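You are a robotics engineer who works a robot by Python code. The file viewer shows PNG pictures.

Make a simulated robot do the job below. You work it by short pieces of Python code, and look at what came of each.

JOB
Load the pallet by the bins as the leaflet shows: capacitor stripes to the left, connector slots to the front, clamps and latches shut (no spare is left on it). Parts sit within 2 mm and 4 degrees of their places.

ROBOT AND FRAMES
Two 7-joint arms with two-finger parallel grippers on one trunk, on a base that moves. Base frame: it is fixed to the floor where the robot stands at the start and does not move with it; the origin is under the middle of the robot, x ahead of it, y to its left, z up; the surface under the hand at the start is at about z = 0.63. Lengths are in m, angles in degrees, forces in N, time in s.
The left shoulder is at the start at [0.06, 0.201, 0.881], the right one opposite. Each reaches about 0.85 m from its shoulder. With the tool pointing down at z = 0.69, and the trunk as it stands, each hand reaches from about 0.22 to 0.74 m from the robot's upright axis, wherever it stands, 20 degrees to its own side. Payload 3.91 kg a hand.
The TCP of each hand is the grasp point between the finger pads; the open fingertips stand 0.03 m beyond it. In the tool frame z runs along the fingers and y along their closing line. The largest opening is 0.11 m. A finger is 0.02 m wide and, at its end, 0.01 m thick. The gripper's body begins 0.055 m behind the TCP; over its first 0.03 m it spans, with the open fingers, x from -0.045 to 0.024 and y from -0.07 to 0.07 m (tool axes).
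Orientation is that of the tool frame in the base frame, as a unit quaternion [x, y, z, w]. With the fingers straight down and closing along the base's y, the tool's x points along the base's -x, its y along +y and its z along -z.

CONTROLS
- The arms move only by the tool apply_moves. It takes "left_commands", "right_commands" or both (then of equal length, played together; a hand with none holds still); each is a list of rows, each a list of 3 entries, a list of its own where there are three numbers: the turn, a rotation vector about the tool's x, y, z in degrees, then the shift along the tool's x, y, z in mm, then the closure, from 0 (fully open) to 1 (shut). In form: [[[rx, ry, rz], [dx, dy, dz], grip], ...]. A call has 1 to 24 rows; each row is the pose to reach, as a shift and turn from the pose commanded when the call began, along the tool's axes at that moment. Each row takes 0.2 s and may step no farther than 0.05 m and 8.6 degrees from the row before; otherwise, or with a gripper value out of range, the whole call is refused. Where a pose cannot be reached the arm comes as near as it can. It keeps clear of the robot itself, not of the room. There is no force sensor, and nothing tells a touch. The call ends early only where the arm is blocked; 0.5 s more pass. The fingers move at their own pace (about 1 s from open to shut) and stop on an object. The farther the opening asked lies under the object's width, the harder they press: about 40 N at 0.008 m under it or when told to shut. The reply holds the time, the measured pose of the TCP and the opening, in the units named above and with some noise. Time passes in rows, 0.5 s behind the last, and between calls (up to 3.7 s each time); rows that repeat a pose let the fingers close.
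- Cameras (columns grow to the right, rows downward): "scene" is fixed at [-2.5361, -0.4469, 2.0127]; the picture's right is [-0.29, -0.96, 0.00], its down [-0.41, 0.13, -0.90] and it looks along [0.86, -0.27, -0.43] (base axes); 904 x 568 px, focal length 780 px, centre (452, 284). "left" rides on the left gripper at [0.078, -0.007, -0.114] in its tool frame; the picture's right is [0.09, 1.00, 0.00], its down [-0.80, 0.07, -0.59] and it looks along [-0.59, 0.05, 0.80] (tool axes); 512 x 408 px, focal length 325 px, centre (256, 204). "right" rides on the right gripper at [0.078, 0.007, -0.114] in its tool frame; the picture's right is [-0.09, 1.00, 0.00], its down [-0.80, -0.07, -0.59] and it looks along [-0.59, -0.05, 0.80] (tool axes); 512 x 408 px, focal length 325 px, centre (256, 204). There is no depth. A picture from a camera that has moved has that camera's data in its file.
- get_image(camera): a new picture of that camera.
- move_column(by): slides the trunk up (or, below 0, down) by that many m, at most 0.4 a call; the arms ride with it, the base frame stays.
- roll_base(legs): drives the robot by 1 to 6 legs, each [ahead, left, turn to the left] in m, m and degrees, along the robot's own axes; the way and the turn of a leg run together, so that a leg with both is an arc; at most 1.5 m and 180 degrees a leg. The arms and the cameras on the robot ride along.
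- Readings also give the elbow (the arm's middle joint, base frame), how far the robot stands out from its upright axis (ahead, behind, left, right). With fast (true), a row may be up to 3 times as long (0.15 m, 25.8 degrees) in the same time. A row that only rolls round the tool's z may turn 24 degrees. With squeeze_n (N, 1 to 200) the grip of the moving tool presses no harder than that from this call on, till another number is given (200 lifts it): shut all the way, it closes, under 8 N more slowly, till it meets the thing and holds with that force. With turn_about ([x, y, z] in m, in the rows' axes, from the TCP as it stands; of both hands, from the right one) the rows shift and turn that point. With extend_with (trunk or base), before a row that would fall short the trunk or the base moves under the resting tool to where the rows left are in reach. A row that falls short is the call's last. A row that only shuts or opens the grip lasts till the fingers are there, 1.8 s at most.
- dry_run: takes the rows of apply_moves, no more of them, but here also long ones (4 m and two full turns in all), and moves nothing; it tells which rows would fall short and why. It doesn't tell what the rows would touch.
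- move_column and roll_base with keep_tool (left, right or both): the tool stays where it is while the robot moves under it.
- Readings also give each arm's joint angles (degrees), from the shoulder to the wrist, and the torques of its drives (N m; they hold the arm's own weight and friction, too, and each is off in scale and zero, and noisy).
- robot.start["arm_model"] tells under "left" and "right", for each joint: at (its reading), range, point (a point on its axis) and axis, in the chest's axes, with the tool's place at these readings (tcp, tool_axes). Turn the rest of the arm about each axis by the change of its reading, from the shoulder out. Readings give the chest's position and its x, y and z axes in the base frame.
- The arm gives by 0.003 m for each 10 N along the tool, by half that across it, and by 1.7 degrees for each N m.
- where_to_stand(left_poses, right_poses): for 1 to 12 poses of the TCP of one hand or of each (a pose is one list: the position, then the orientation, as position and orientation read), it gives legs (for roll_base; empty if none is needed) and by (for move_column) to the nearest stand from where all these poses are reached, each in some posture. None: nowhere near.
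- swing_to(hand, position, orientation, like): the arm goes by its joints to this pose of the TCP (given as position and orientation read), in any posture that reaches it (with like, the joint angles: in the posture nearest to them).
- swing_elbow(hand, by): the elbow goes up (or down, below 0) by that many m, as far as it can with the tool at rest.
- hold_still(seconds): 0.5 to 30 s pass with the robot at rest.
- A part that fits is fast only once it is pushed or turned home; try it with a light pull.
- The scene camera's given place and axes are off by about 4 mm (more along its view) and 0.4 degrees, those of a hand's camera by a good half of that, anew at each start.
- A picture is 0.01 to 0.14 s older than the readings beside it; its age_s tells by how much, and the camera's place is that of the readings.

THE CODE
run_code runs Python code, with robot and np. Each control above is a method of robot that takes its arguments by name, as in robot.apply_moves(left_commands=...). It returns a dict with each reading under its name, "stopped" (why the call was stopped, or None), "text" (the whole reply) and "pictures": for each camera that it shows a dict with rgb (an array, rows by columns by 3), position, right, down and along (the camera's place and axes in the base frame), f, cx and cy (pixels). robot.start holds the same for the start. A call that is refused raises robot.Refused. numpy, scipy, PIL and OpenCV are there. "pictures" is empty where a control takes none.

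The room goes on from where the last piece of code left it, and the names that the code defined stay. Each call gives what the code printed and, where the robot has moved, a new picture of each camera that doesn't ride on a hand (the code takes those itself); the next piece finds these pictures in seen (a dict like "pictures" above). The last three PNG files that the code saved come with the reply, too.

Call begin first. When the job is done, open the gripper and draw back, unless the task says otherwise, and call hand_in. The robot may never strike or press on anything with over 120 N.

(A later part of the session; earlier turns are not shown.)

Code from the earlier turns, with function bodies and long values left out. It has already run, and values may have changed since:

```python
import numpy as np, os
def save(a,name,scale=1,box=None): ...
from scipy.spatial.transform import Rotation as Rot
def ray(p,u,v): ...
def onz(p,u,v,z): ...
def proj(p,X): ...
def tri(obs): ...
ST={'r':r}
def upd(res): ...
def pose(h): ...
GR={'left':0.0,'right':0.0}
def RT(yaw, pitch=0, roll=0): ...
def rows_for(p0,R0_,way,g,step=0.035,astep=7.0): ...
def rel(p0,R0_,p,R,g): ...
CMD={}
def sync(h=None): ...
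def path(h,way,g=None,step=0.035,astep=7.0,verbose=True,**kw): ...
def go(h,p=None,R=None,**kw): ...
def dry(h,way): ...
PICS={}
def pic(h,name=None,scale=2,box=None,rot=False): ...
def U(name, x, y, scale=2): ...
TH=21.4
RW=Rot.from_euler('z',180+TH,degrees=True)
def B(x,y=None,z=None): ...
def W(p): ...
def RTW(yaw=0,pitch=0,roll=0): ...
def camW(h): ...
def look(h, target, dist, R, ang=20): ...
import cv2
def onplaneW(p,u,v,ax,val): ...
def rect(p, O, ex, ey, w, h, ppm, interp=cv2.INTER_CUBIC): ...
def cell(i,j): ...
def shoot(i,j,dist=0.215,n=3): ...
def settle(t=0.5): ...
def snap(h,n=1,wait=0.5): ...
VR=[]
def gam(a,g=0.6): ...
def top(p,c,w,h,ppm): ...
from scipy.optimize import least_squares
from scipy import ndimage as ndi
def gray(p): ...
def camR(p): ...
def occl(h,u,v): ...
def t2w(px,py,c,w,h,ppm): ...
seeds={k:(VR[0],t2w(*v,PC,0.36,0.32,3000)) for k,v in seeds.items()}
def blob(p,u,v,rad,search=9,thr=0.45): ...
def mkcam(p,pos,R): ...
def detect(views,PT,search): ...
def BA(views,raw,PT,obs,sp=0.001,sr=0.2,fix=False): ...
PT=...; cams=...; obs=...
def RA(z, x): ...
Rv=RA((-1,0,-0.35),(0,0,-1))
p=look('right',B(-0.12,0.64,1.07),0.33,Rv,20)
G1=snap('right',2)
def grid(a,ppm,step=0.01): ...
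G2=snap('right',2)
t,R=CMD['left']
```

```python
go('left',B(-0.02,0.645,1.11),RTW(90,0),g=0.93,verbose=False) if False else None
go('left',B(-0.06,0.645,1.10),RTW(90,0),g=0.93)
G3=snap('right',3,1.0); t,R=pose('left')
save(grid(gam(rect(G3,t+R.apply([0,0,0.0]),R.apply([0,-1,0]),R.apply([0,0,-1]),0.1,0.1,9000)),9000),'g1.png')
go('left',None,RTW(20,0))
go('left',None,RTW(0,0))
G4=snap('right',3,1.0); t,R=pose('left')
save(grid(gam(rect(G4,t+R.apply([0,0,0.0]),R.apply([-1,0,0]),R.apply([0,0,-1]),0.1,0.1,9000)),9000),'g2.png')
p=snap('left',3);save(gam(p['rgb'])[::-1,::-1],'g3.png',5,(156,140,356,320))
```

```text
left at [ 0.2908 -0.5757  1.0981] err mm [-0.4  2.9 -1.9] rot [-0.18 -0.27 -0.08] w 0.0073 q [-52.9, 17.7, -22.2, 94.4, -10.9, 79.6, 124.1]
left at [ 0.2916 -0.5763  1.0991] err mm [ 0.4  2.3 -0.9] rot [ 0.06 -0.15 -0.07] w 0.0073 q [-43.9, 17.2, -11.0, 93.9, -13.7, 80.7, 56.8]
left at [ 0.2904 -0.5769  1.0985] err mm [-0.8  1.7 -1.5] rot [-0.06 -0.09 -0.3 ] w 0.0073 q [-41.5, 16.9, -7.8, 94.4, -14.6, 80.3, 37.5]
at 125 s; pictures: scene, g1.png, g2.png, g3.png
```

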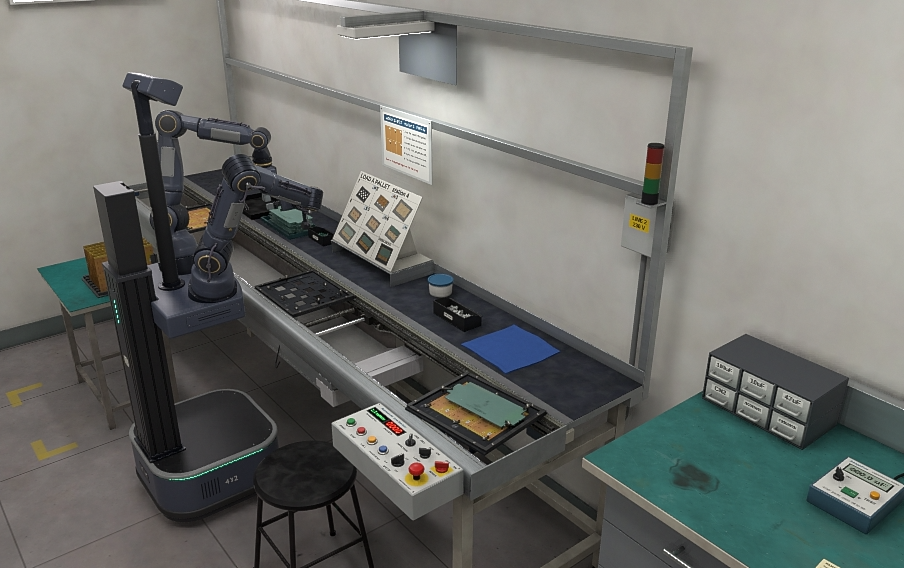

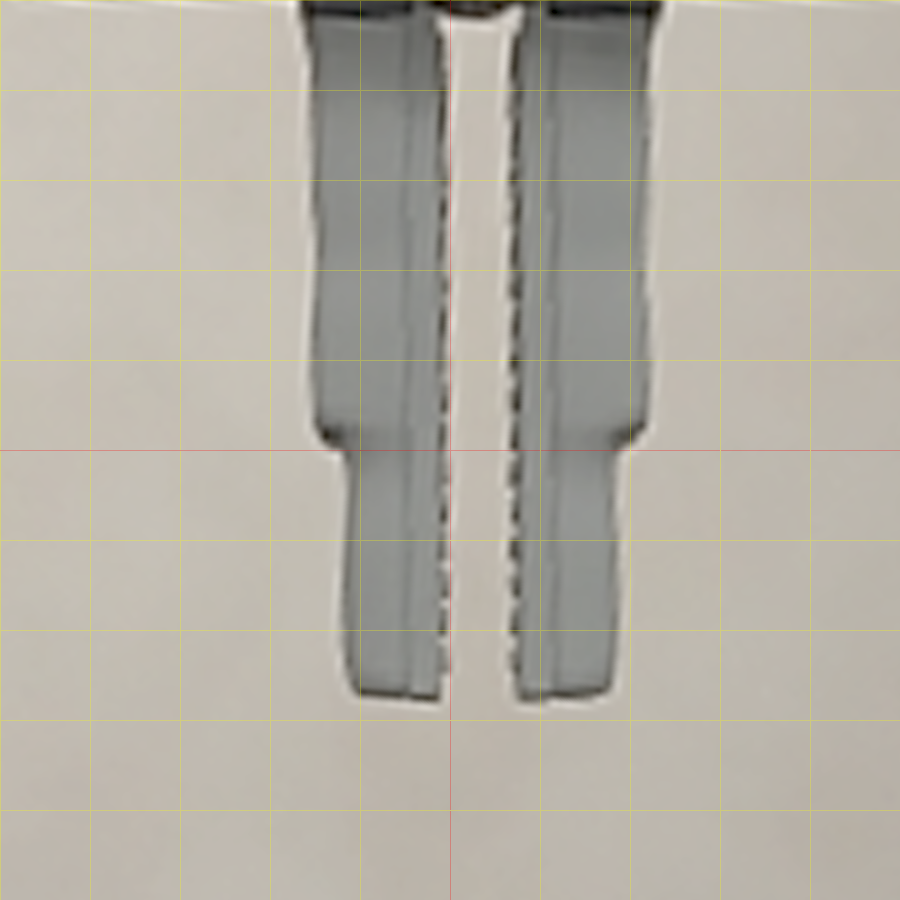

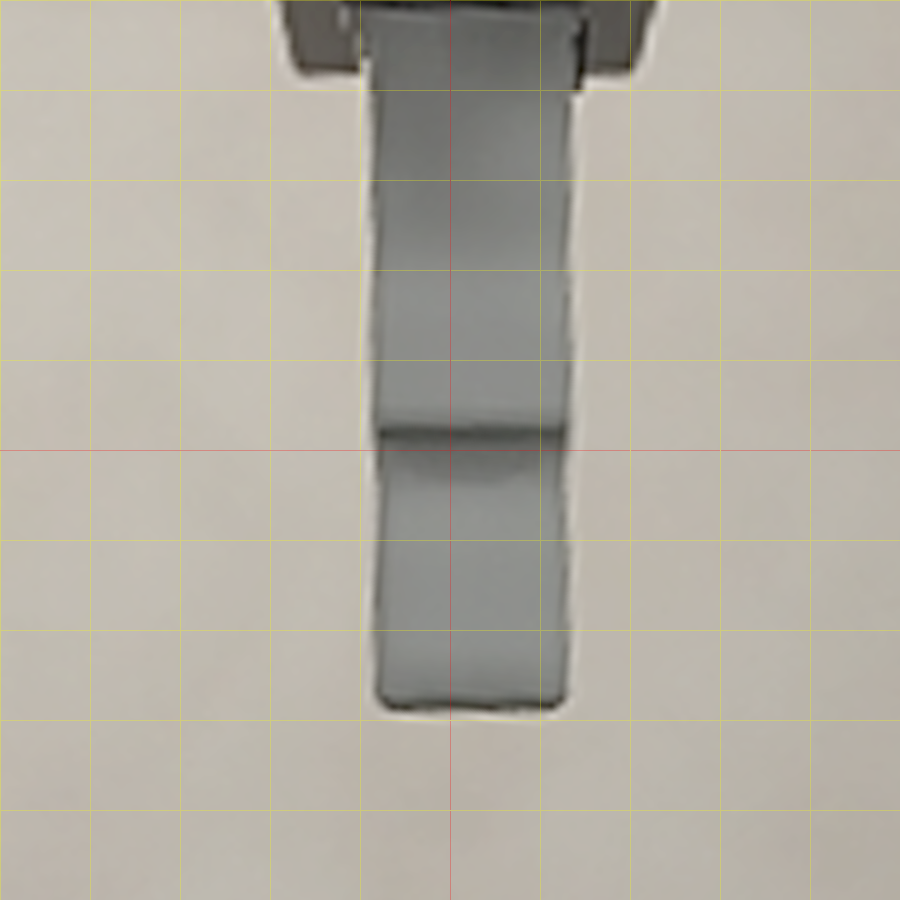

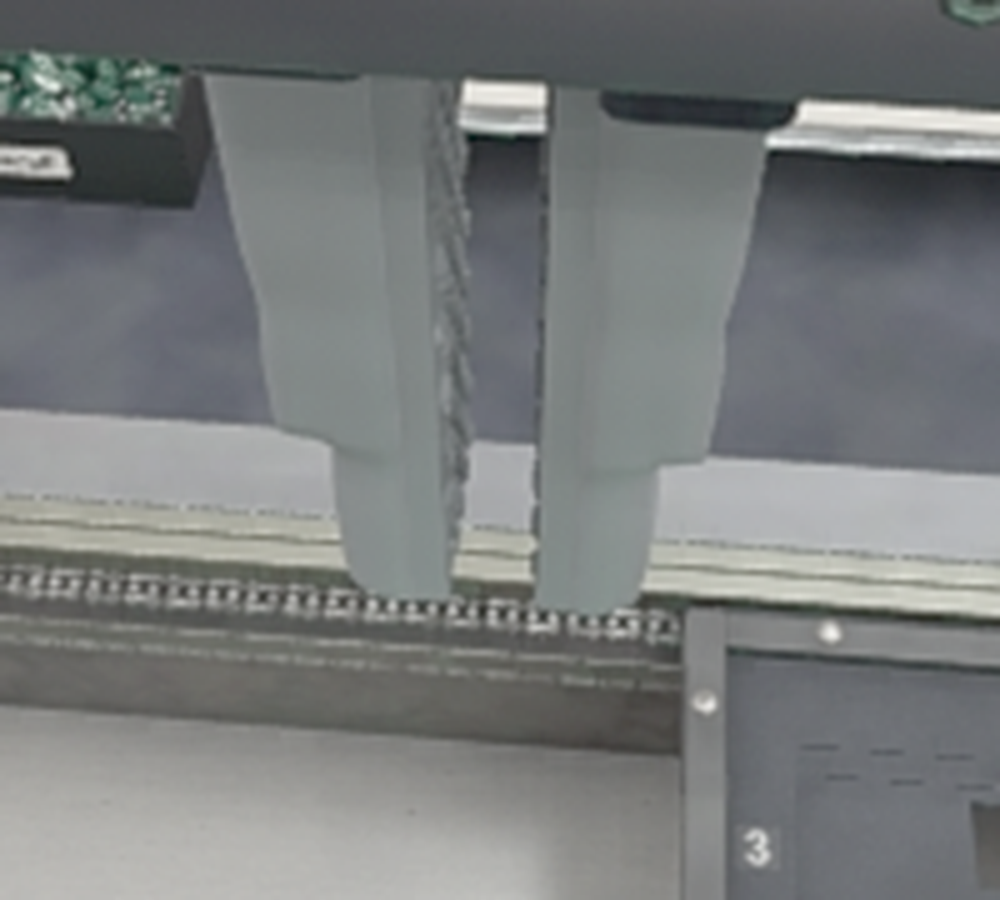

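```python
KP={}
def sync(h=None):
    for k in ([h] if h else ['left','right']):
        CMD[k]=pose(k); KP[k]=np.diag([1.5e-3**2]*3+[np.radians(.25)**2]*3); KLAST[k]=CMD[k][0].copy()
KLAST={}
for k in ('left','right'):
    KP[k]=np.diag([2e-3**2]*3+[np.radians(.3)**2]*3); KLAST[k]=CMD[k][0].copy()
def skew(v): return np.array([[0,-v[2],v[1]],[v[2],0,-v[0]],[-v[1],v[0],0]])
def nomcam(h):
    s=1 if h=='right' else -1
    al=np.array([-0.5925,-0.0532*s,0.8038]); rt=np.array([-0.0880*s,0.9961,0.001*s]); al/=np.linalg.norm(al); rt-=al*(rt@al); rt/=np.linalg.norm(rt)
    return np.array([0.0775,0.007*s,-0.114]),Rot.from_matrix(np.array([rt,np.cross(al,rt),al]).T)
def kupd(h,pm,Rm,sp=0.9e-3,sr=0.17):
    p,R=CMD[h]; F=np.eye(6); F[:3,3:]=-skew(p-KLAST[h]); 
    P=F@KP[h]@F.T+np.diag([0.08e-3**2]*3+[np.radians(.015)**2]*3)
    y=np.r_[pm-p,(Rm*R.inv()).as_rotvec()]
    K=P@np.linalg.inv(P+np.diag([sp**2]*3+[np.radians(sr)**2]*3)); x=K@y
    KP[h]=(np.eye(6)-K)@P; CMD[h]=(p+x[:3],Rot.from_rotvec(x[3:])*R); KLAST[h]=CMD[h][0].copy()
LASTUP={}
def snap(h,n=1,wait=0.5,kf=True):
    if wait: settle(wait)
    ps=[pic(h) for i in range(n)]
    p=dict(ps[-1]); 
    if n>1: p['rgb']=np.mean([q['rgb'] for q in ps],0).round().astype(np.uint8)
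    p['h']=h; p['tcp']=pose(h); p['w']=ST['r'][h+'_width']; p['q']=ST['r'][h+'_joint angles']
    if kf and (h not in LASTUP or np.linalg.norm(LASTUP[h]-p['tcp'][0])>3e-4):
        LASTUP[h]=p['tcp'][0]
        kupd(h,*p['tcp'])
        t,Rc=nomcam(h); Rt=camR(p)*Rc.inv(); kupd(h,p['position']-Rt.apply(t),Rt,1.1e-3,0.17)
    p['cmd']=CMD[h]
    return p
Rg=RA((0,1,0),(0,0,-1))
def P7(p,R): return [float(x) for x in p]+[float(x) for x in R.as_quat()]
poses=[P7(B(-0.661,0.07,0.71),Rg),P7(B(-0.661,0.129,0.71),Rg),P7(B(-0.661,0.129,0.93),Rg)]
try:
    res=robot.where_to_stand(left_poses=poses); print(res['text'])
except Exception as e: print(e)
```

```text
legs: [[-0.15, 0.15, 0.0]]
by: -0.1
at 125 s; pictures: scene
```

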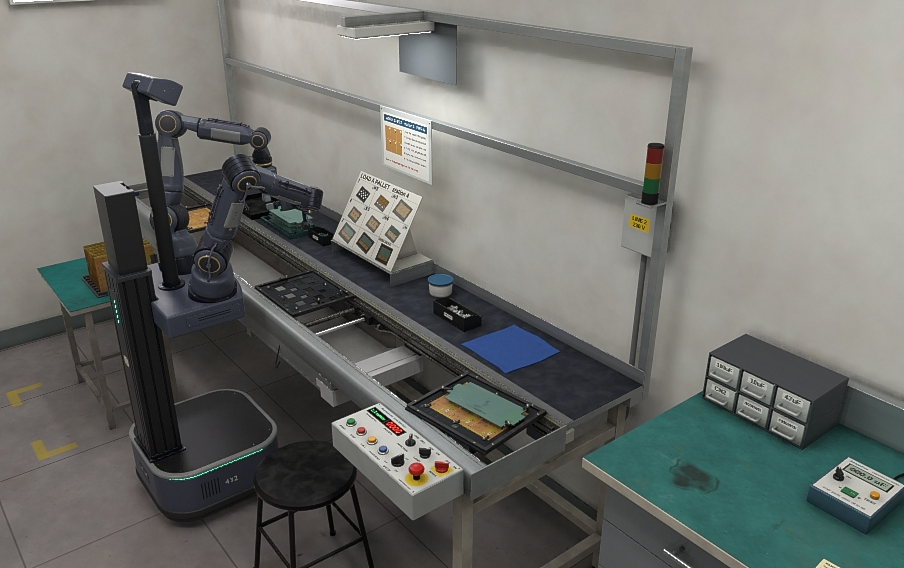

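```python
AM=robot.start['arm_model']
def _rodr(a,t):
    K=skew(a); return np.eye(3)+np.sin(t)*K+(1-np.cos(t))*K@K
AMN={h:dict(at=np.radians(m['at']),rng=np.radians(m['range']),pt=np.array(m['point']),ax=np.array(m['axis'])/np.linalg.norm(m['axis'],axis=1)[:,None],tcp=np.array(m['tcp']),R=Rot.from_matrix(np.array(m['tool_axes']).T).as_matrix()) for h,m in AM.items()}
def fk(h,q):
    m=AMN[h];R=np.eye(3);t=np.zeros(3);ax=[];pt=[]
    for i in range(7):
        ax.append(R@m['ax'][i]);pt.append(R@m['pt'][i]+t)
        Ri=_rodr(m['ax'][i],q[i]-m['at'][i]); t=t+R@(m['pt'][i]-Ri@m['pt'][i]); R=R@Ri
    return R@m['tcp']+t,R@m['R'],np.array(ax),np.array(pt)
def chestT(X,Y,hd,z):  # stand in W: X,Y, heading (deg left of +Y), chest z
    return B(X,Y,z),Rot.from_euler('z',TH-90+hd,degrees=True)
def chestnow():
    x=ST['r']; return np.array(x['chest position']),Rot.from_matrix(np.array(x['chest axes']).T)
def ik(h,p,R,ch,q0,it=60,null=True):
    m=AMN[h];pc=ch[1].inv().apply(p-ch[0]);Rc=(ch[1].inv()*R).as_matrix();q=np.radians(q0).astype(float)
    mid=m['rng'].mean(1);half=(m['rng'][:,1]-m['rng'][:,0])/2
    for k in range(it):
        t,Rm,ax,pt=fk(h,q)
        e=np.r_[pc-t,0.3*cv2.Rodrigues(Rc@Rm.T)[0].ravel()]
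        J=np.vstack([np.cross(ax,t-pt).T,0.3*ax.T]); Ji=J.T@np.linalg.inv(J@J.T+1e-4*np.eye(6))
        dq=Ji@e
        if null and k<it-8: dq+=(np.eye(7)-Ji@J)@(-0.25*((q-mid)/half)**3)
        dq*=min(1,0.4/(np.abs(dq).max()+1e-9)); q=np.clip(q+dq,m['rng'][:,0],m['rng'][:,1])
    t,Rm,ax,pt=fk(h,q); err=np.linalg.norm(np.r_[pc-t,0.3*cv2.Rodrigues(Rc@Rm.T)[0].ravel()])
    marg=np.degrees(np.minimum(q-m['rng'][:,0],m['rng'][:,1]-q)).min()
    return np.degrees(q),err,marg,W(ch[1].apply(pt[3])+ch[0])
QN={'left':[-17,21,0,92,-20,72,24],'right':[17,21,0,92,-20,72,24]}
for h in ('left','right'):
    t,Rm,_,_=fk(h,np.radians(ST['r'][h+'_joint angles'])); c=chestnow(); print(c[1].apply(t)+c[0],pose(h)[0])
for st in [(0,0,0,1.03),(-0.15,0,0,1.03),(-0.15,-0.15,0,1.03),(-0.15,-0.15,40,1.03),(-0.15,-0.2,0,0.93),(-0.15,-0.2,30,0.93),(-0.2,-0.3,20,0.93),(-0.1,0,60,0.93)]:
    print(st)
    q=QN['left']
    for pp in [(-0.661,0.129,0.93),(-0.661,0.129,0.71),(-0.661,0.07,0.71)]:
        q,e,mg,el=ik('left',B(pp),Rg,chestT(*st),q); print('   ',np.round(q),round(e,4),round(mg),el)
```

```text
[ 0.2904 -0.5742  1.0984] [ 0.2907 -0.577   1.099 ]
[ 0.1453 -0.636   1.1032] [ 0.1463 -0.6391  1.1025]
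(0, 0, 0, 1.03)
    [ -34.  -75.  -96.   83.   17.   64. -115.] 0.0 9 [-0.4052 -0.2105  1.0473]
    [ -53.  -84. -124.   56.   28.   77. -138.] 0.0508 0 [-0.4673 -0.1417  0.9706]
    [ -50.  -84. -124.   50.   25.   85. -136.] 0.0618 0 [-0.4566 -0.1562  0.9745]
(-0.15, 0, 0, 1.03)
    [ -14.  -76.  -98.  115.   19.   54. -126.] 0.0 8 [-0.4569 -0.2585  1.0794]
    [ -37.  -84. -131.   89.   27.   64. -156.] 0.0311 0 [-0.5553 -0.2085  0.9932]
    [ -33.  -84. -131.   84.   23.   73. -153.] 0.0308 0 [-0.5341 -0.2243  1.0009]
(-0.15, -0.15, 0, 1.03)
    [ -44.  -54. -116.  120. -112.  -48.   15.] 0.0 30 [-0.5998 -0.2852  1.1532]
    [ -62.  -83. -140.   94. -121.  -56.    4.] 0.0 1 [-0.6444 -0.249   0.9691]
    [ -55.  -82. -141.   93. -128.  -62.    7.] 0.0 2 [-0.6254 -0.2837  0.9819]
(-0.15, -0.15, 40, 1.03)
    [ 50.  49.  29. 111. -81. -51.   3.] 0.0 41 [-0.6475 -0.2743  1.1705]
    [ 43.  82.   8.  85. -85. -67.  -3.] 0.0 36 [-0.6767 -0.196   0.9976]
    [ 50.  79.   6.  89. -91. -71.  -4.] 0.0 39 [-0.6795 -0.2369  1.0043]
(-0.15, -0.2, 0, 0.93)
    [-44. -78. -75. 122.  -8.  13. -82.] 0.0 6 [-0.5909 -0.3799  0.9203]
    [ -51.  -84. -109.  108.   32.   27. -153.] 0.0406 0 [-0.6089 -0.3533  0.8736]
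    [ -43.  -84. -112.  109.   30.   35. -150.] 0.0193 0 [-0.5775 -0.3888  0.8851]
(-0.15, -0.2, 30, 0.93)
    [ 62.  33.  41. 114. -76. -44.  13.] 0.0 38 [-0.6127 -0.2995  1.1423]
    [ 51.  65.  16. 101. -79. -62.  -5.] 0.0 51 [-0.6868 -0.2223  0.9844]
    [ 57.  61.  13. 105. -85. -67.  -5.] 0.0 47 [-0.6857 -0.2568  0.9962]
(-0.2, -0.3, 20, 0.93)
    [ 43.  29.  22. 116. -55. -51.   4.] 0.0 36 [-0.6431 -0.2729  1.1714]
    [ 51.  66.  20. 102. -65. -61. -15.] 0.0 50 [-0.7331 -0.2254  0.9743]
    [ 59.  64.  19. 109. -72. -65. -17.] 0.0 43 [-0.7411 -0.2689  0.9802]
(-0.1, 0, 60, 0.93)
    [  66.   66.   76.  101.   16.   28. -103.] 0.0 51 [-0.518  -0.3512  0.9639]
    [  69.   95.   66.   88.   -1.   36. -117.] 0.0 23 [-0.5    -0.3298  0.7934]
    [  75.   91.   65.   89.    1.   42. -119.] 0.0 27 [-0.4782 -0.3666  0.8112]
at 125 s; pictures: none, as the robot has not moved
```

```python
def base():
    x=ST['r']['robot x, y, heading']; p=W([x[0],x[1],0]); return np.array([p[0],p[1],(x[2]-(TH-90)+180)%360-180])
def roll(legs,**kw):
    res=upd(robot.roll_base(legs=[[float(v) for v in l] for l in legs],**kw)); settle(); sync(); print('base',base(),res['stopped']); return res
def column(by):
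    res=upd(robot.move_column(by=by)); settle(); sync(); print('chest',ST['r']['chest position'],res['stopped'])
path('right',[(B(0.22,0.62,1.08),RTW(90,20)),(B(0.25,0.62,1.05),RTW(0,0))])
go('left',B(-0.25,0.62,1.05),RTW(0,0),g=0)
roll([[-0.46,0.15,0],[0,0,40]])
go('left',B(-0.50,0.22,0.90),RTW(90,25))
p=snap('left',2);PICS['k1']=p;save(p['rgb'][::-1,::-1],'k1.png',2)
```

```text
right at [-0.0066 -0.6676  1.0494] err mm [-0.1  0.9 -0.6] rot [-0.12  0.22  0.04] w 0.1099 q [29.7, 1.3, 37.1, 109.4, -21.8, 73.4, 14.2]
left at [ 0.4601 -0.4828  1.0487] err mm [ 1.1  3.2 -1.3] rot [-0.03  0.16 -0.37] w 0.11 q [-24.5, 0.4, -19.1, 109.9, -20.8, 72.8, 12.0]
base [-0.1497 -0.1956 39.8   ] None
left at [ 0.5463 -0.0233  0.8998] err mm [ 0.5 -0.9 -0.2] rot [-0.12 -0.18  0.05] w 0.11 q [-46.1, 59.6, -23.5, 78.0, -26.8, 54.8, 97.3]
at 140 s; pictures: scene, k1.png
```

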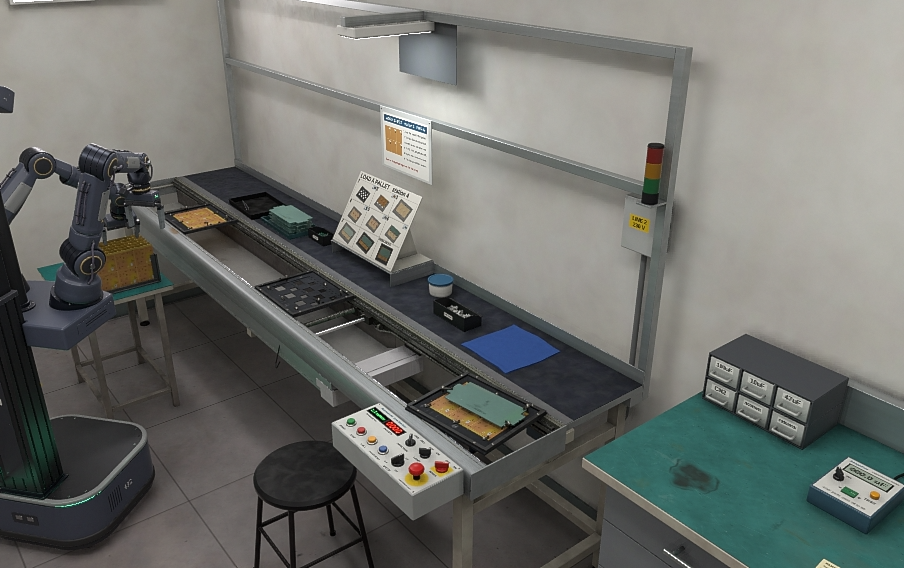

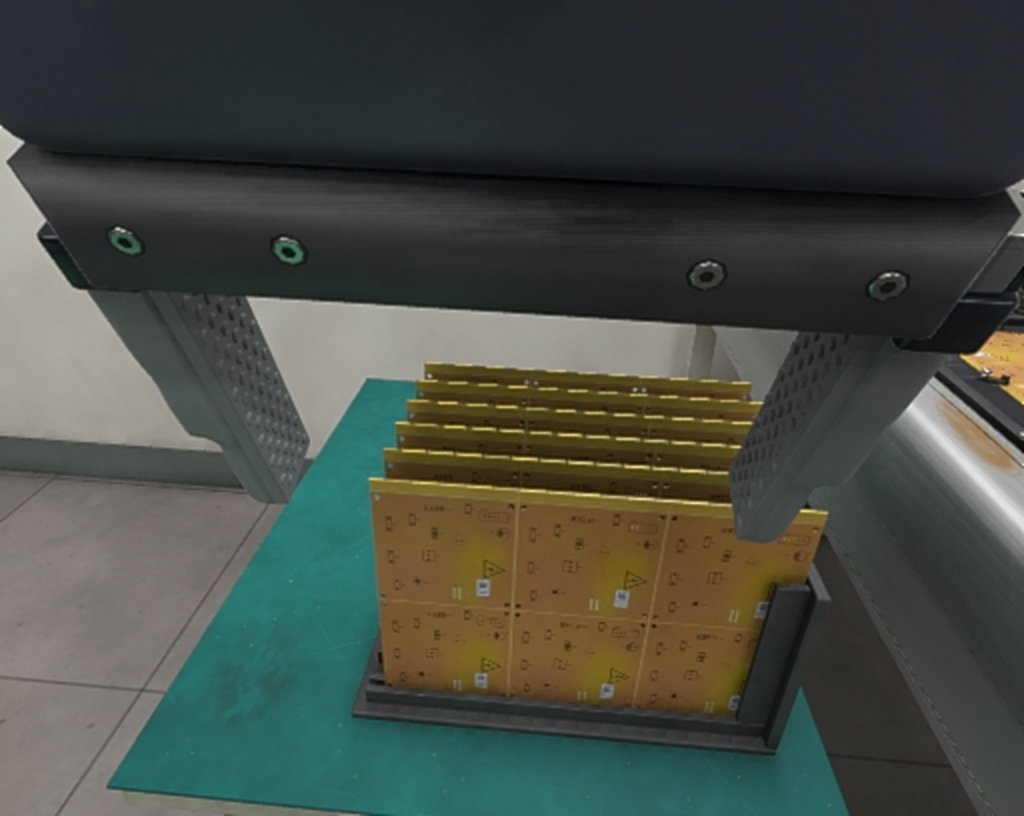

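```python
for n,o in dict(TL=[U('b1',432,394),U('b2',329,431),U('k1',369,478)],TR=[U('b1',754,365),U('b2',669,418),U('k1',827,511)],tab=[U('b1',288,603),U('b2',192,629),U('k1',109,786)],TL2=[U('b1',430,363),U('b2',333,396),U('k1',384,448)]).items():
    X,e=tri(o);print(n,W(X),e)
way=[(B(-0.6,0.1,0.93),RTW(30,10)),(B(-0.66,0.05,0.90),RTW(0,45))]
dry('left',way+[(B(-0.66,0.04,0.85),RTW(0,60)),(B(-0.66,0.05,0.71),Rg),(B(-0.66,0.13,0.71),Rg),(B(-0.66,0.13,0.93),Rg)])
```

```text
TL [-0.6502  0.1402  0.7753] [array([-0.9,  0.9]), array([ 1.7, -0.2]), array([-0.7, -1.1])]
TR [-0.6503  0.3702  0.7769] [array([-0.5,  1.2]), array([ 1.6, -0.3]), array([-1.6, -1.4])]
tab [-0.5787  0.001   0.6042] [array([-0.9,  1.2]), array([0.9, 0.1]), array([ 0.9, -2. ])]
TL2 [-0.6797  0.1398  0.7749] [array([-0.9,  1.2]), array([ 1.2, -0.5]), array([-0.1, -1. ])]
every row is in reach
at 140 s; pictures: scene
```

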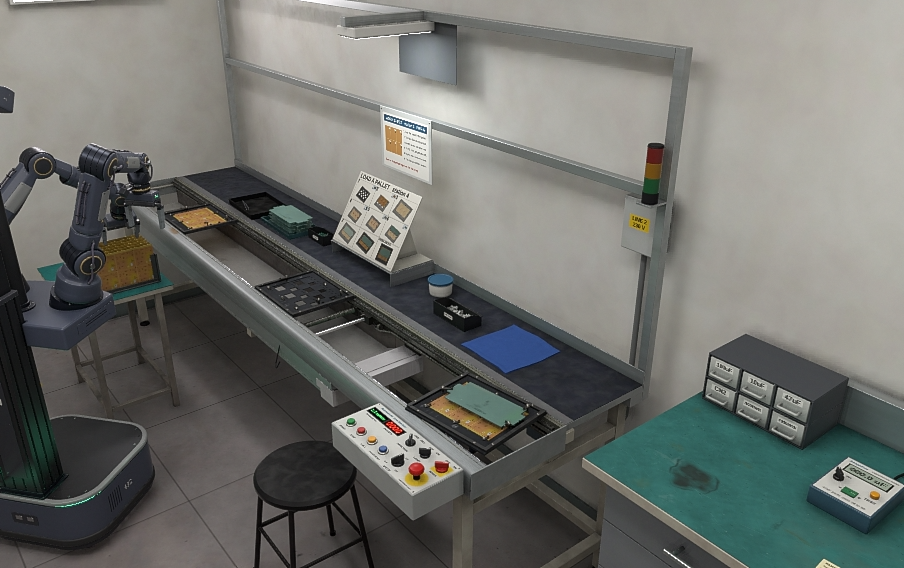

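```python
path('left',[(B(-0.6,0.1,0.93),RTW(30,10))])
p=snap('left',2);PICS['k2']=p;save(p['rgb'][::-1,::-1],'k2.png',2)
path('left',[(B(-0.652,0.05,0.88),RTW(0,30))])
p=snap('left',2);PICS['k3']=p;save(p['rgb'][::-1,::-1],'k3.png',2)
path('left',[(B(-0.60,0.04,0.82),RTW(10,45))])
p=snap('left',2);PICS['k4']=p;save(p['rgb'][::-1,::-1],'k4.png',2)
```

```text
left at [0.5962 0.1251 0.9306] err mm [ 1.1 -0.7  0.6] rot [ 0.05  0.12 -0.35] w 0.11 q [-10.3, 33.1, -0.8, 96.4, -26.7, 46.7, 15.7]
left at [0.6245 0.1916 0.8797] err mm [-0.8  0.3 -0.3] rot [0.26 0.14 0.36] w 0.11 q [29.1, 32.1, 22.6, 108.0, -20.6, 20.7, -37.7]
left at [0.5732 0.1815 0.8195] err mm [-0.  -0.2 -0.5] rot [-0.19 -0.13 -0.3 ] w 0.11 q [31.5, 40.3, 17.5, 125.9, -20.4, -20.2, -37.1]
at 147 s; pictures: scene, k2.png, k3.png, k4.png
```

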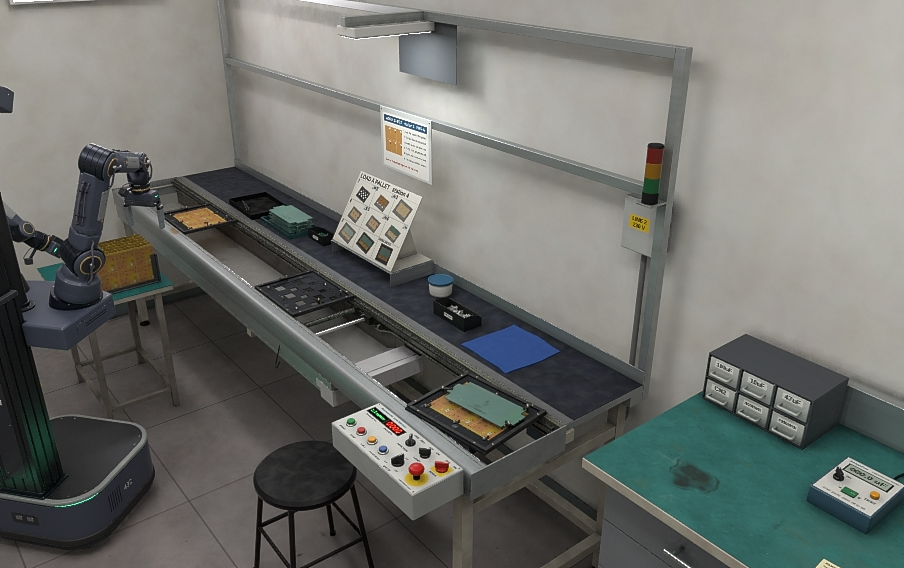

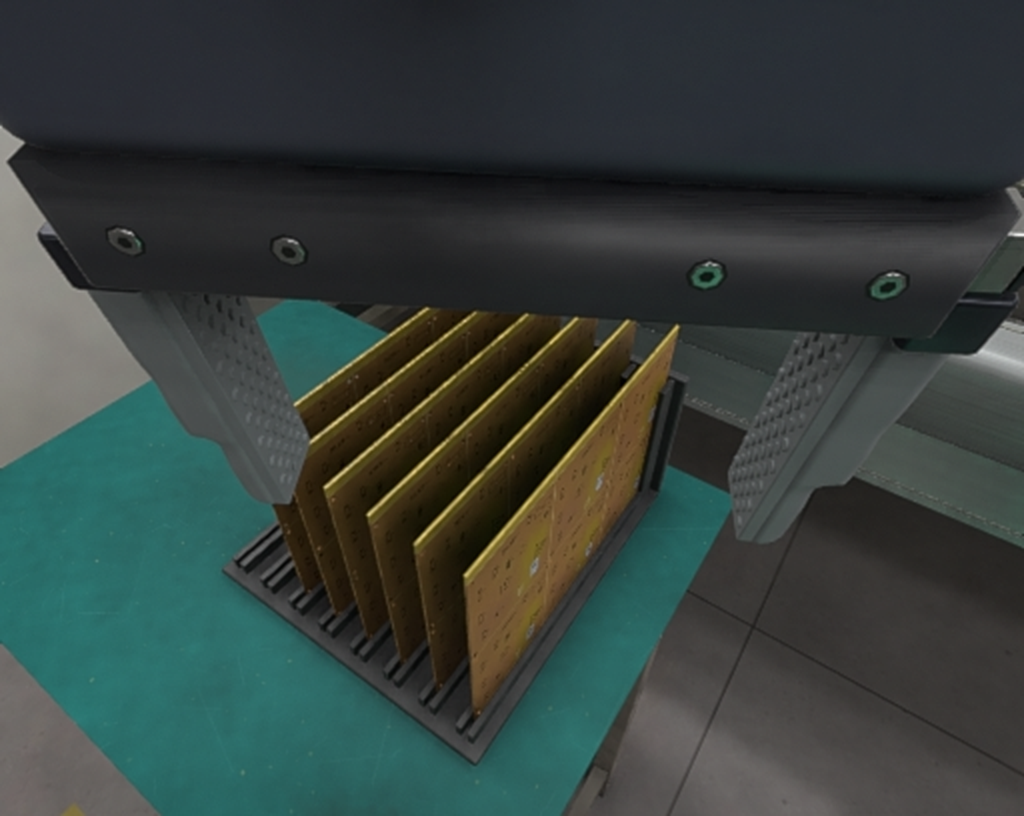

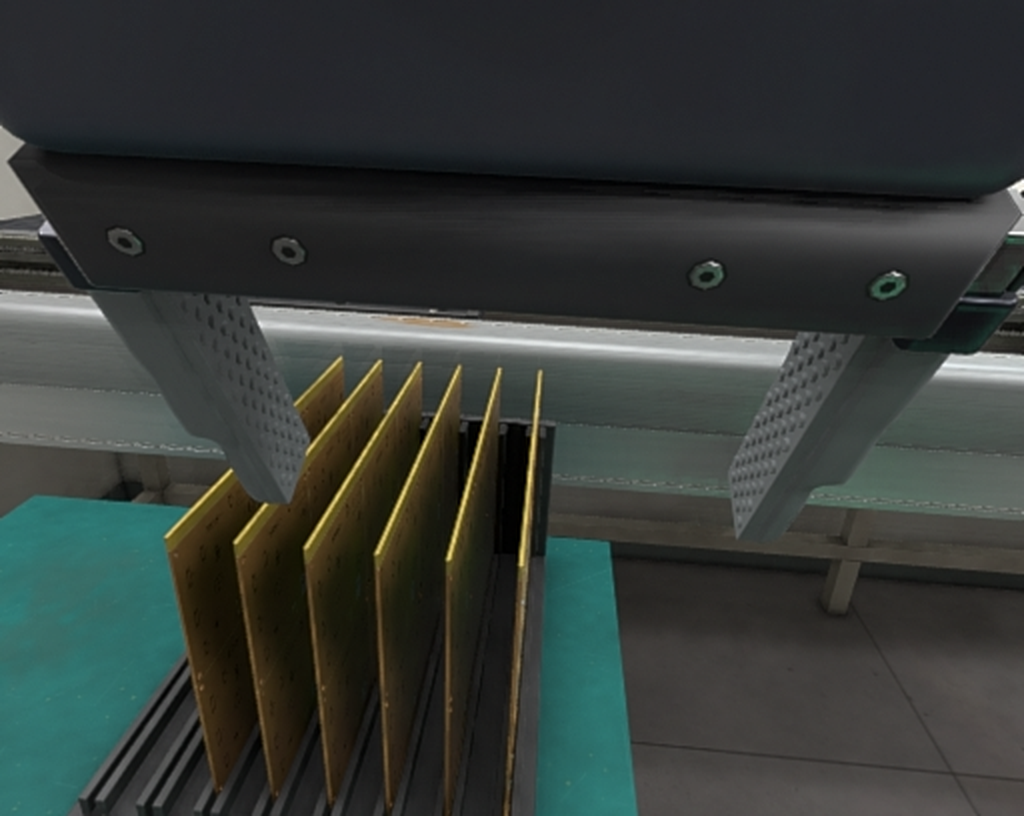

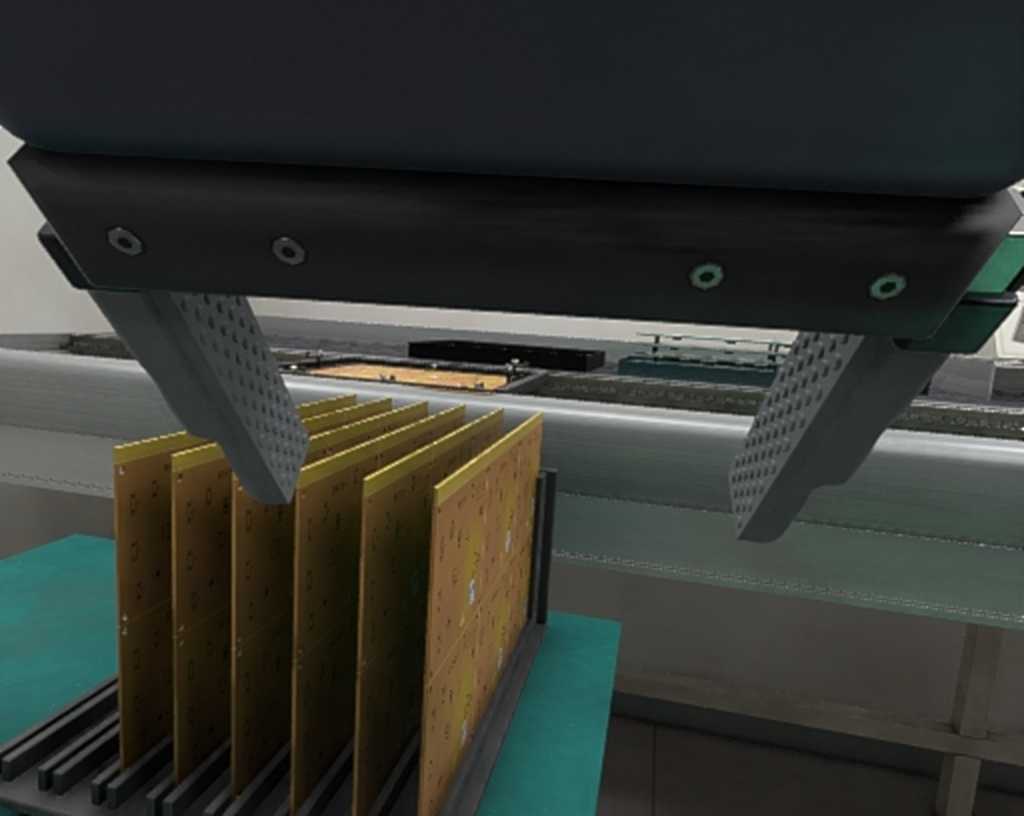

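```python
def U(name,x,y,scale=2): return (PICS[name],512-x/scale,408-y/scale)
for n,o in dict(TL=[U('k1',369,478),U('k2',465,576),U('k3',522,567),U('k4',436,487)],TR=[U('k1',827,511),U('k2',678,325),U('k3',540,370),U('k4',541,413)],TL2=[U('k1',384,448),U('k2',416,544),U('k3',449,560),U('k4',365,478)],tabR=[U('k3',610,542),U('k4',621,622)],rackc=[U('k1',353,712),U('k2',474,762)],BL=[U('k1',386,686),U('k2',473,712)]).items():
    X,e=tri(o);print(n,W(X),e)
print(W(onz(*U('k1',109,786),0.6)),W(onz(*U('k1',109,786),0.59)))
```

```text
TL [-0.6506  0.139   0.7767] [array([-0. , -0.1]), array([-0.1, -0.6]), array([-0.3,  1.5]), array([ 0.8, -0.7])]
TR [-0.6527  0.3693  0.7754] [array([ 0.1, -1.6]), array([-0. , -0.3]), array([0. , 0.6]), array([0.6, 0.6])]
TL2 [-0.6801  0.1392  0.7766] [array([-0.1, -0. ]), array([ 0.5, -0.2]), array([-0.5,  1.1]), array([ 0.2, -0.8])]
tabR [-0.5817  0.4019  0.6081] [array([-0.3,  0.2]), array([ 0.4, -0.3])]
rackc [-0.638   0.1212  0.6086] [array([-0.1,  0. ]), array([ 0., -0.])]
BL [-0.6524  0.1399  0.6186] [array([-1. ,  0.9]), array([-0.2, -1.3])]
[-0.5837 -0.0027  0.6   ] [-0.5891 -0.0089  0.59  ]
at 147 s; pictures: none, as the robot has not moved
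```

```python
def gw(w): return float(np.clip(1-w/0.11,0,1))
Rg=RTW(0.5,90)
path('left',[(B(-0.651,0.04,0.80),RTW(0.5,80)),(B(-0.6505,0.06,0.731),Rg),(B(-0.6505,0.10,0.731),Rg)],g=gw(0.02),step=0.02,astep=5)
p=snap('left',2);PICS['k5']=p;save(p['rgb'][::-1,::-1],'k5.png',2)
save(gam(p['rgb'])[::-1,::-1],'k5z.png',4,(156,140,356,408))
print(W(CMD['left'][0]))
```

```text
left at [0.6421 0.1444 0.73  ] err mm [-0.   0.2 -1. ] rot [-0.02  0.11 -0.34] w 0.0203 q [63.4, 89.2, 38.7, 89.6, -107.9, -40.1, -3.2]
[-0.6503  0.0999  0.7308]
at 150 s; pictures: scene, k5.png, k5z.png
```

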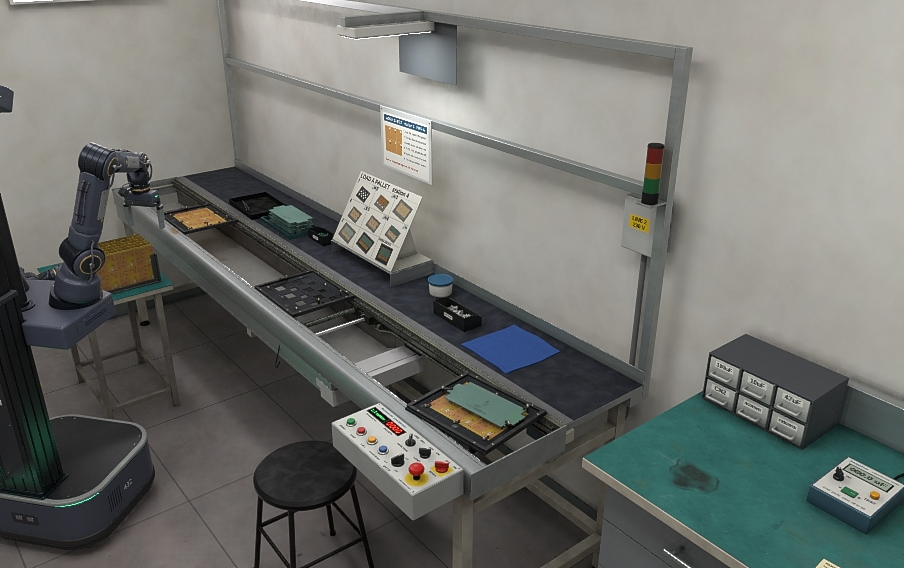

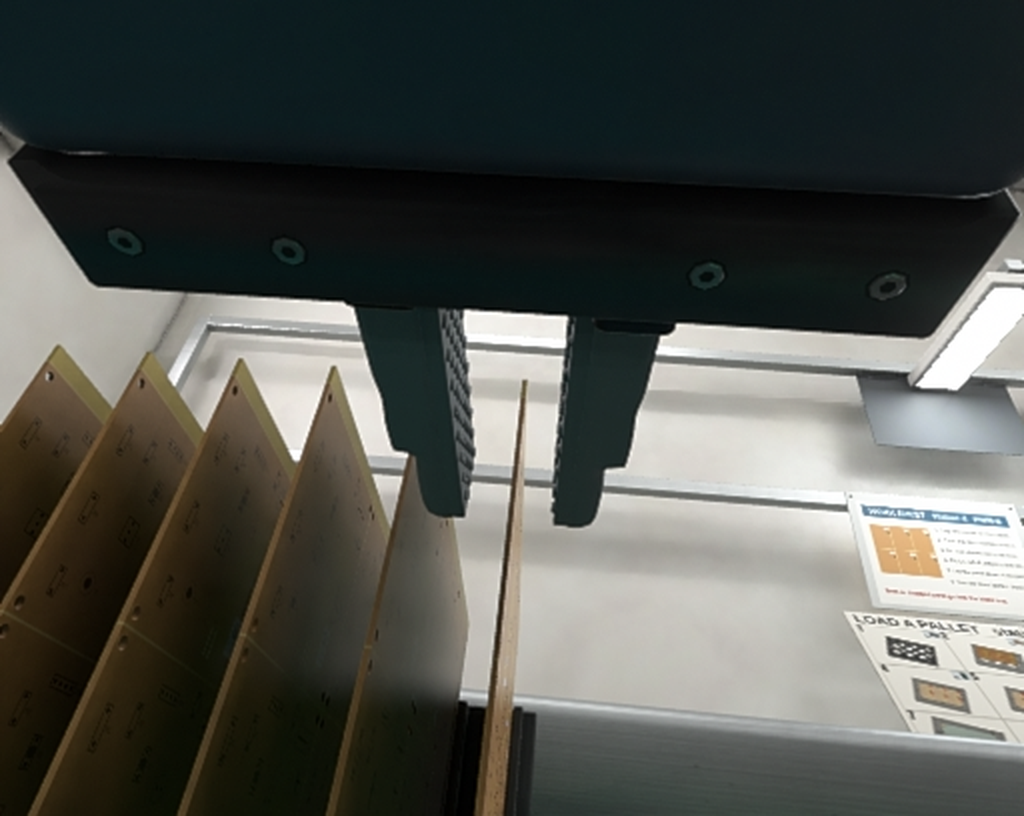

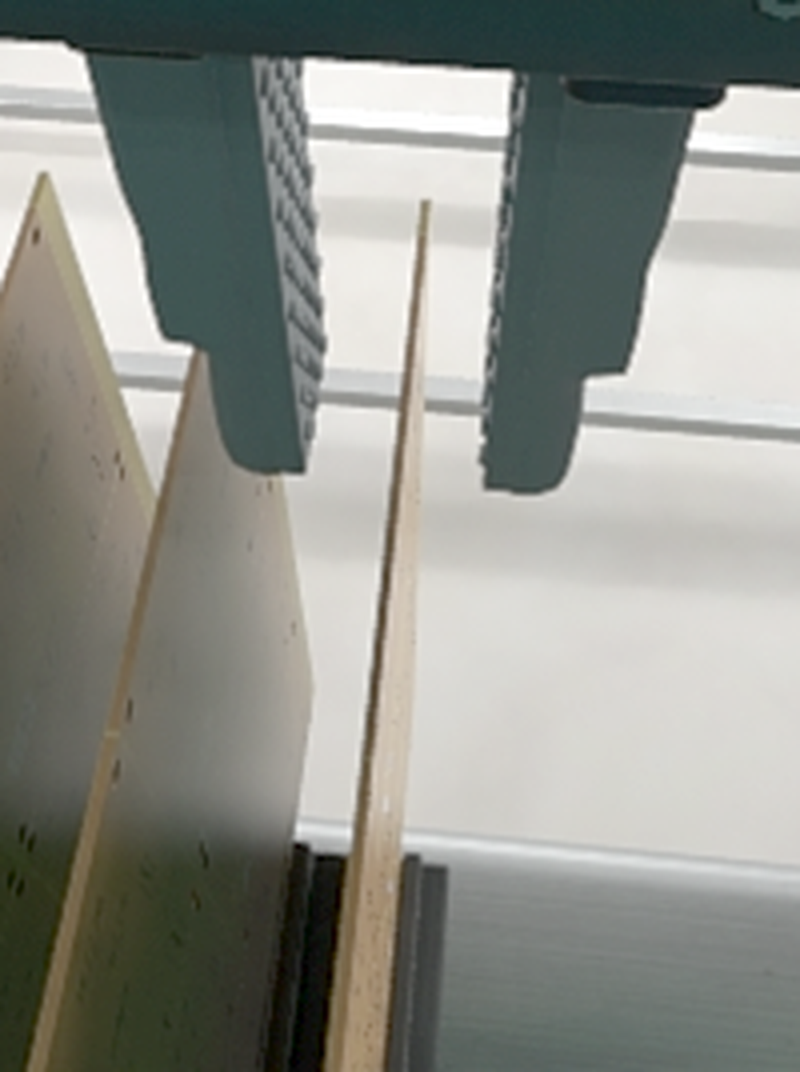

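```python
def grip(h,w=None,g=None,n=1,**kw):
    if g is None: g=gw(w)
    GR[h]=g
    res=upd(robot.apply_moves(**{h+'_commands':[[[0,0,0],[0,0,0],float(g)]]*n},**kw))
    print(h,'width',res[h+'_width'],res['stopped']); return res
def mv(h,d,**kw): return go(h,CMD[h][0]+B(d),**kw)
mv('left',(0,0.030,0),step=0.01)
grip('left',g=1)
mv('left',(0,-0.002,0.015),step=0.005)
p=snap('left',2,kf=False);PICS['k6']=p;save(p['rgb'][::-1,::-1],'k6.png',2)
print(ST['r']['left_joint torques'])
```

```text
left at [0.6525 0.1171 0.7282] err mm [-0.4  0.7 -2.6] rot [ 0.07  0.19 -0.07] w 0.0203 q [59.7, 91.3, 40.2, 86.7, -105.7, -38.3, -4.1]
left width 0.0007 None
left at [0.6514 0.118  0.7455] err mm [-0.8 -0.2 -0.3] rot [-0.24  0.01  0.29] w 0.0006 q [60.3, 89.6, 41.4, 89.3, -104.1, -37.1, -5.3]
[-4.63, -13.06, 6.76, 2.57, -0.03, -1.42, -0.01]
at 154 s; pictures: scene, k6.png
```

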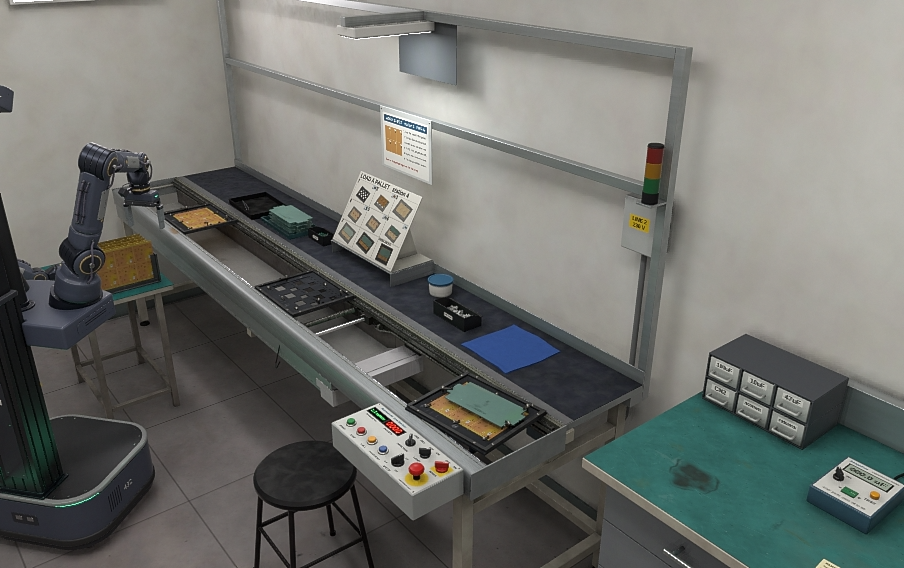

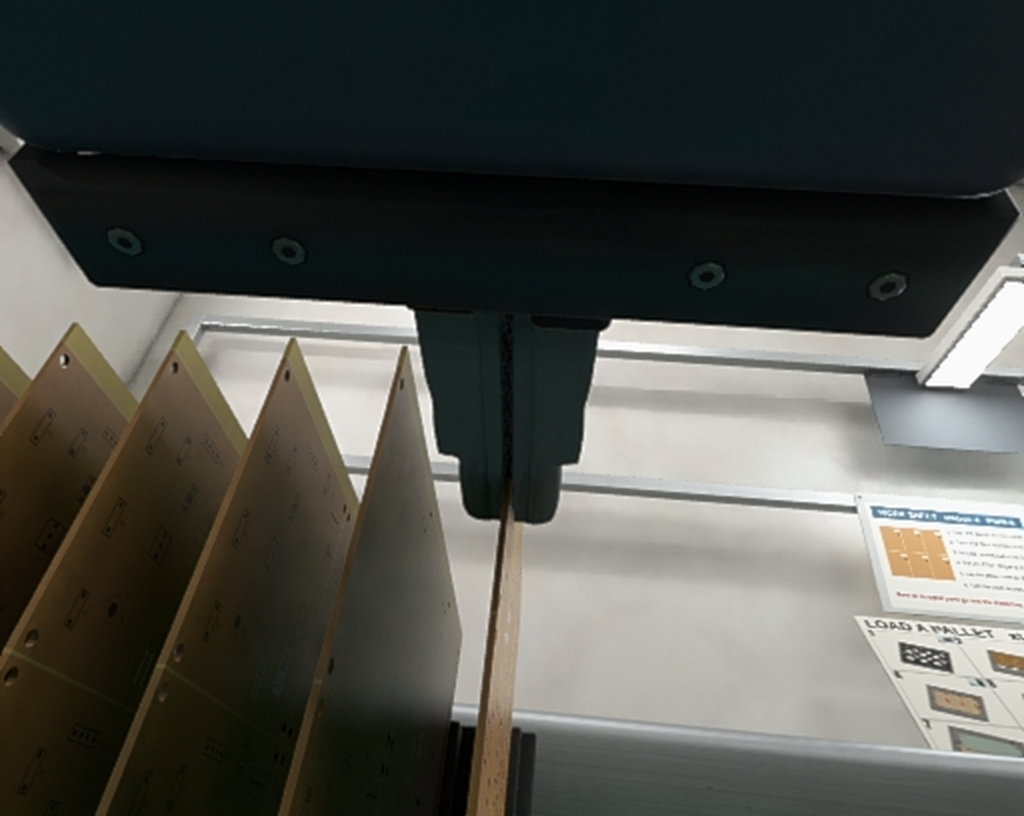

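```python
mv('left',(0,-0.02,0.015),step=0.008)
mv('left',(0.002,0,0.19),step=0.015)
p=snap('left',2);PICS['k7']=p;save(p['rgb'][::-1,::-1],'k7.png',2)
p=robot.get_image(camera='scene')['pictures']['scene'];save(p['rgb'],'s.png',4,(20,130,260,320))
```

```text
left at [0.6454 0.1379 0.7606] err mm [ 0.5  1.  -0.2] rot [-0.13  0.03 -0.18] w 0.0006 q [63.1, 86.2, 41.2, 93.7, -103.8, -37.3, -5.4]
left at [0.6426 0.135  0.9511] err mm [-0.4 -1.1  0.3] rot [-0.15  0.14 -0.07] w 0.0006 q [66.5, 64.4, 60.6, 112.7, -82.5, -22.9, -8.4]
at 158 s; pictures: scene, k7.png, s.png
```

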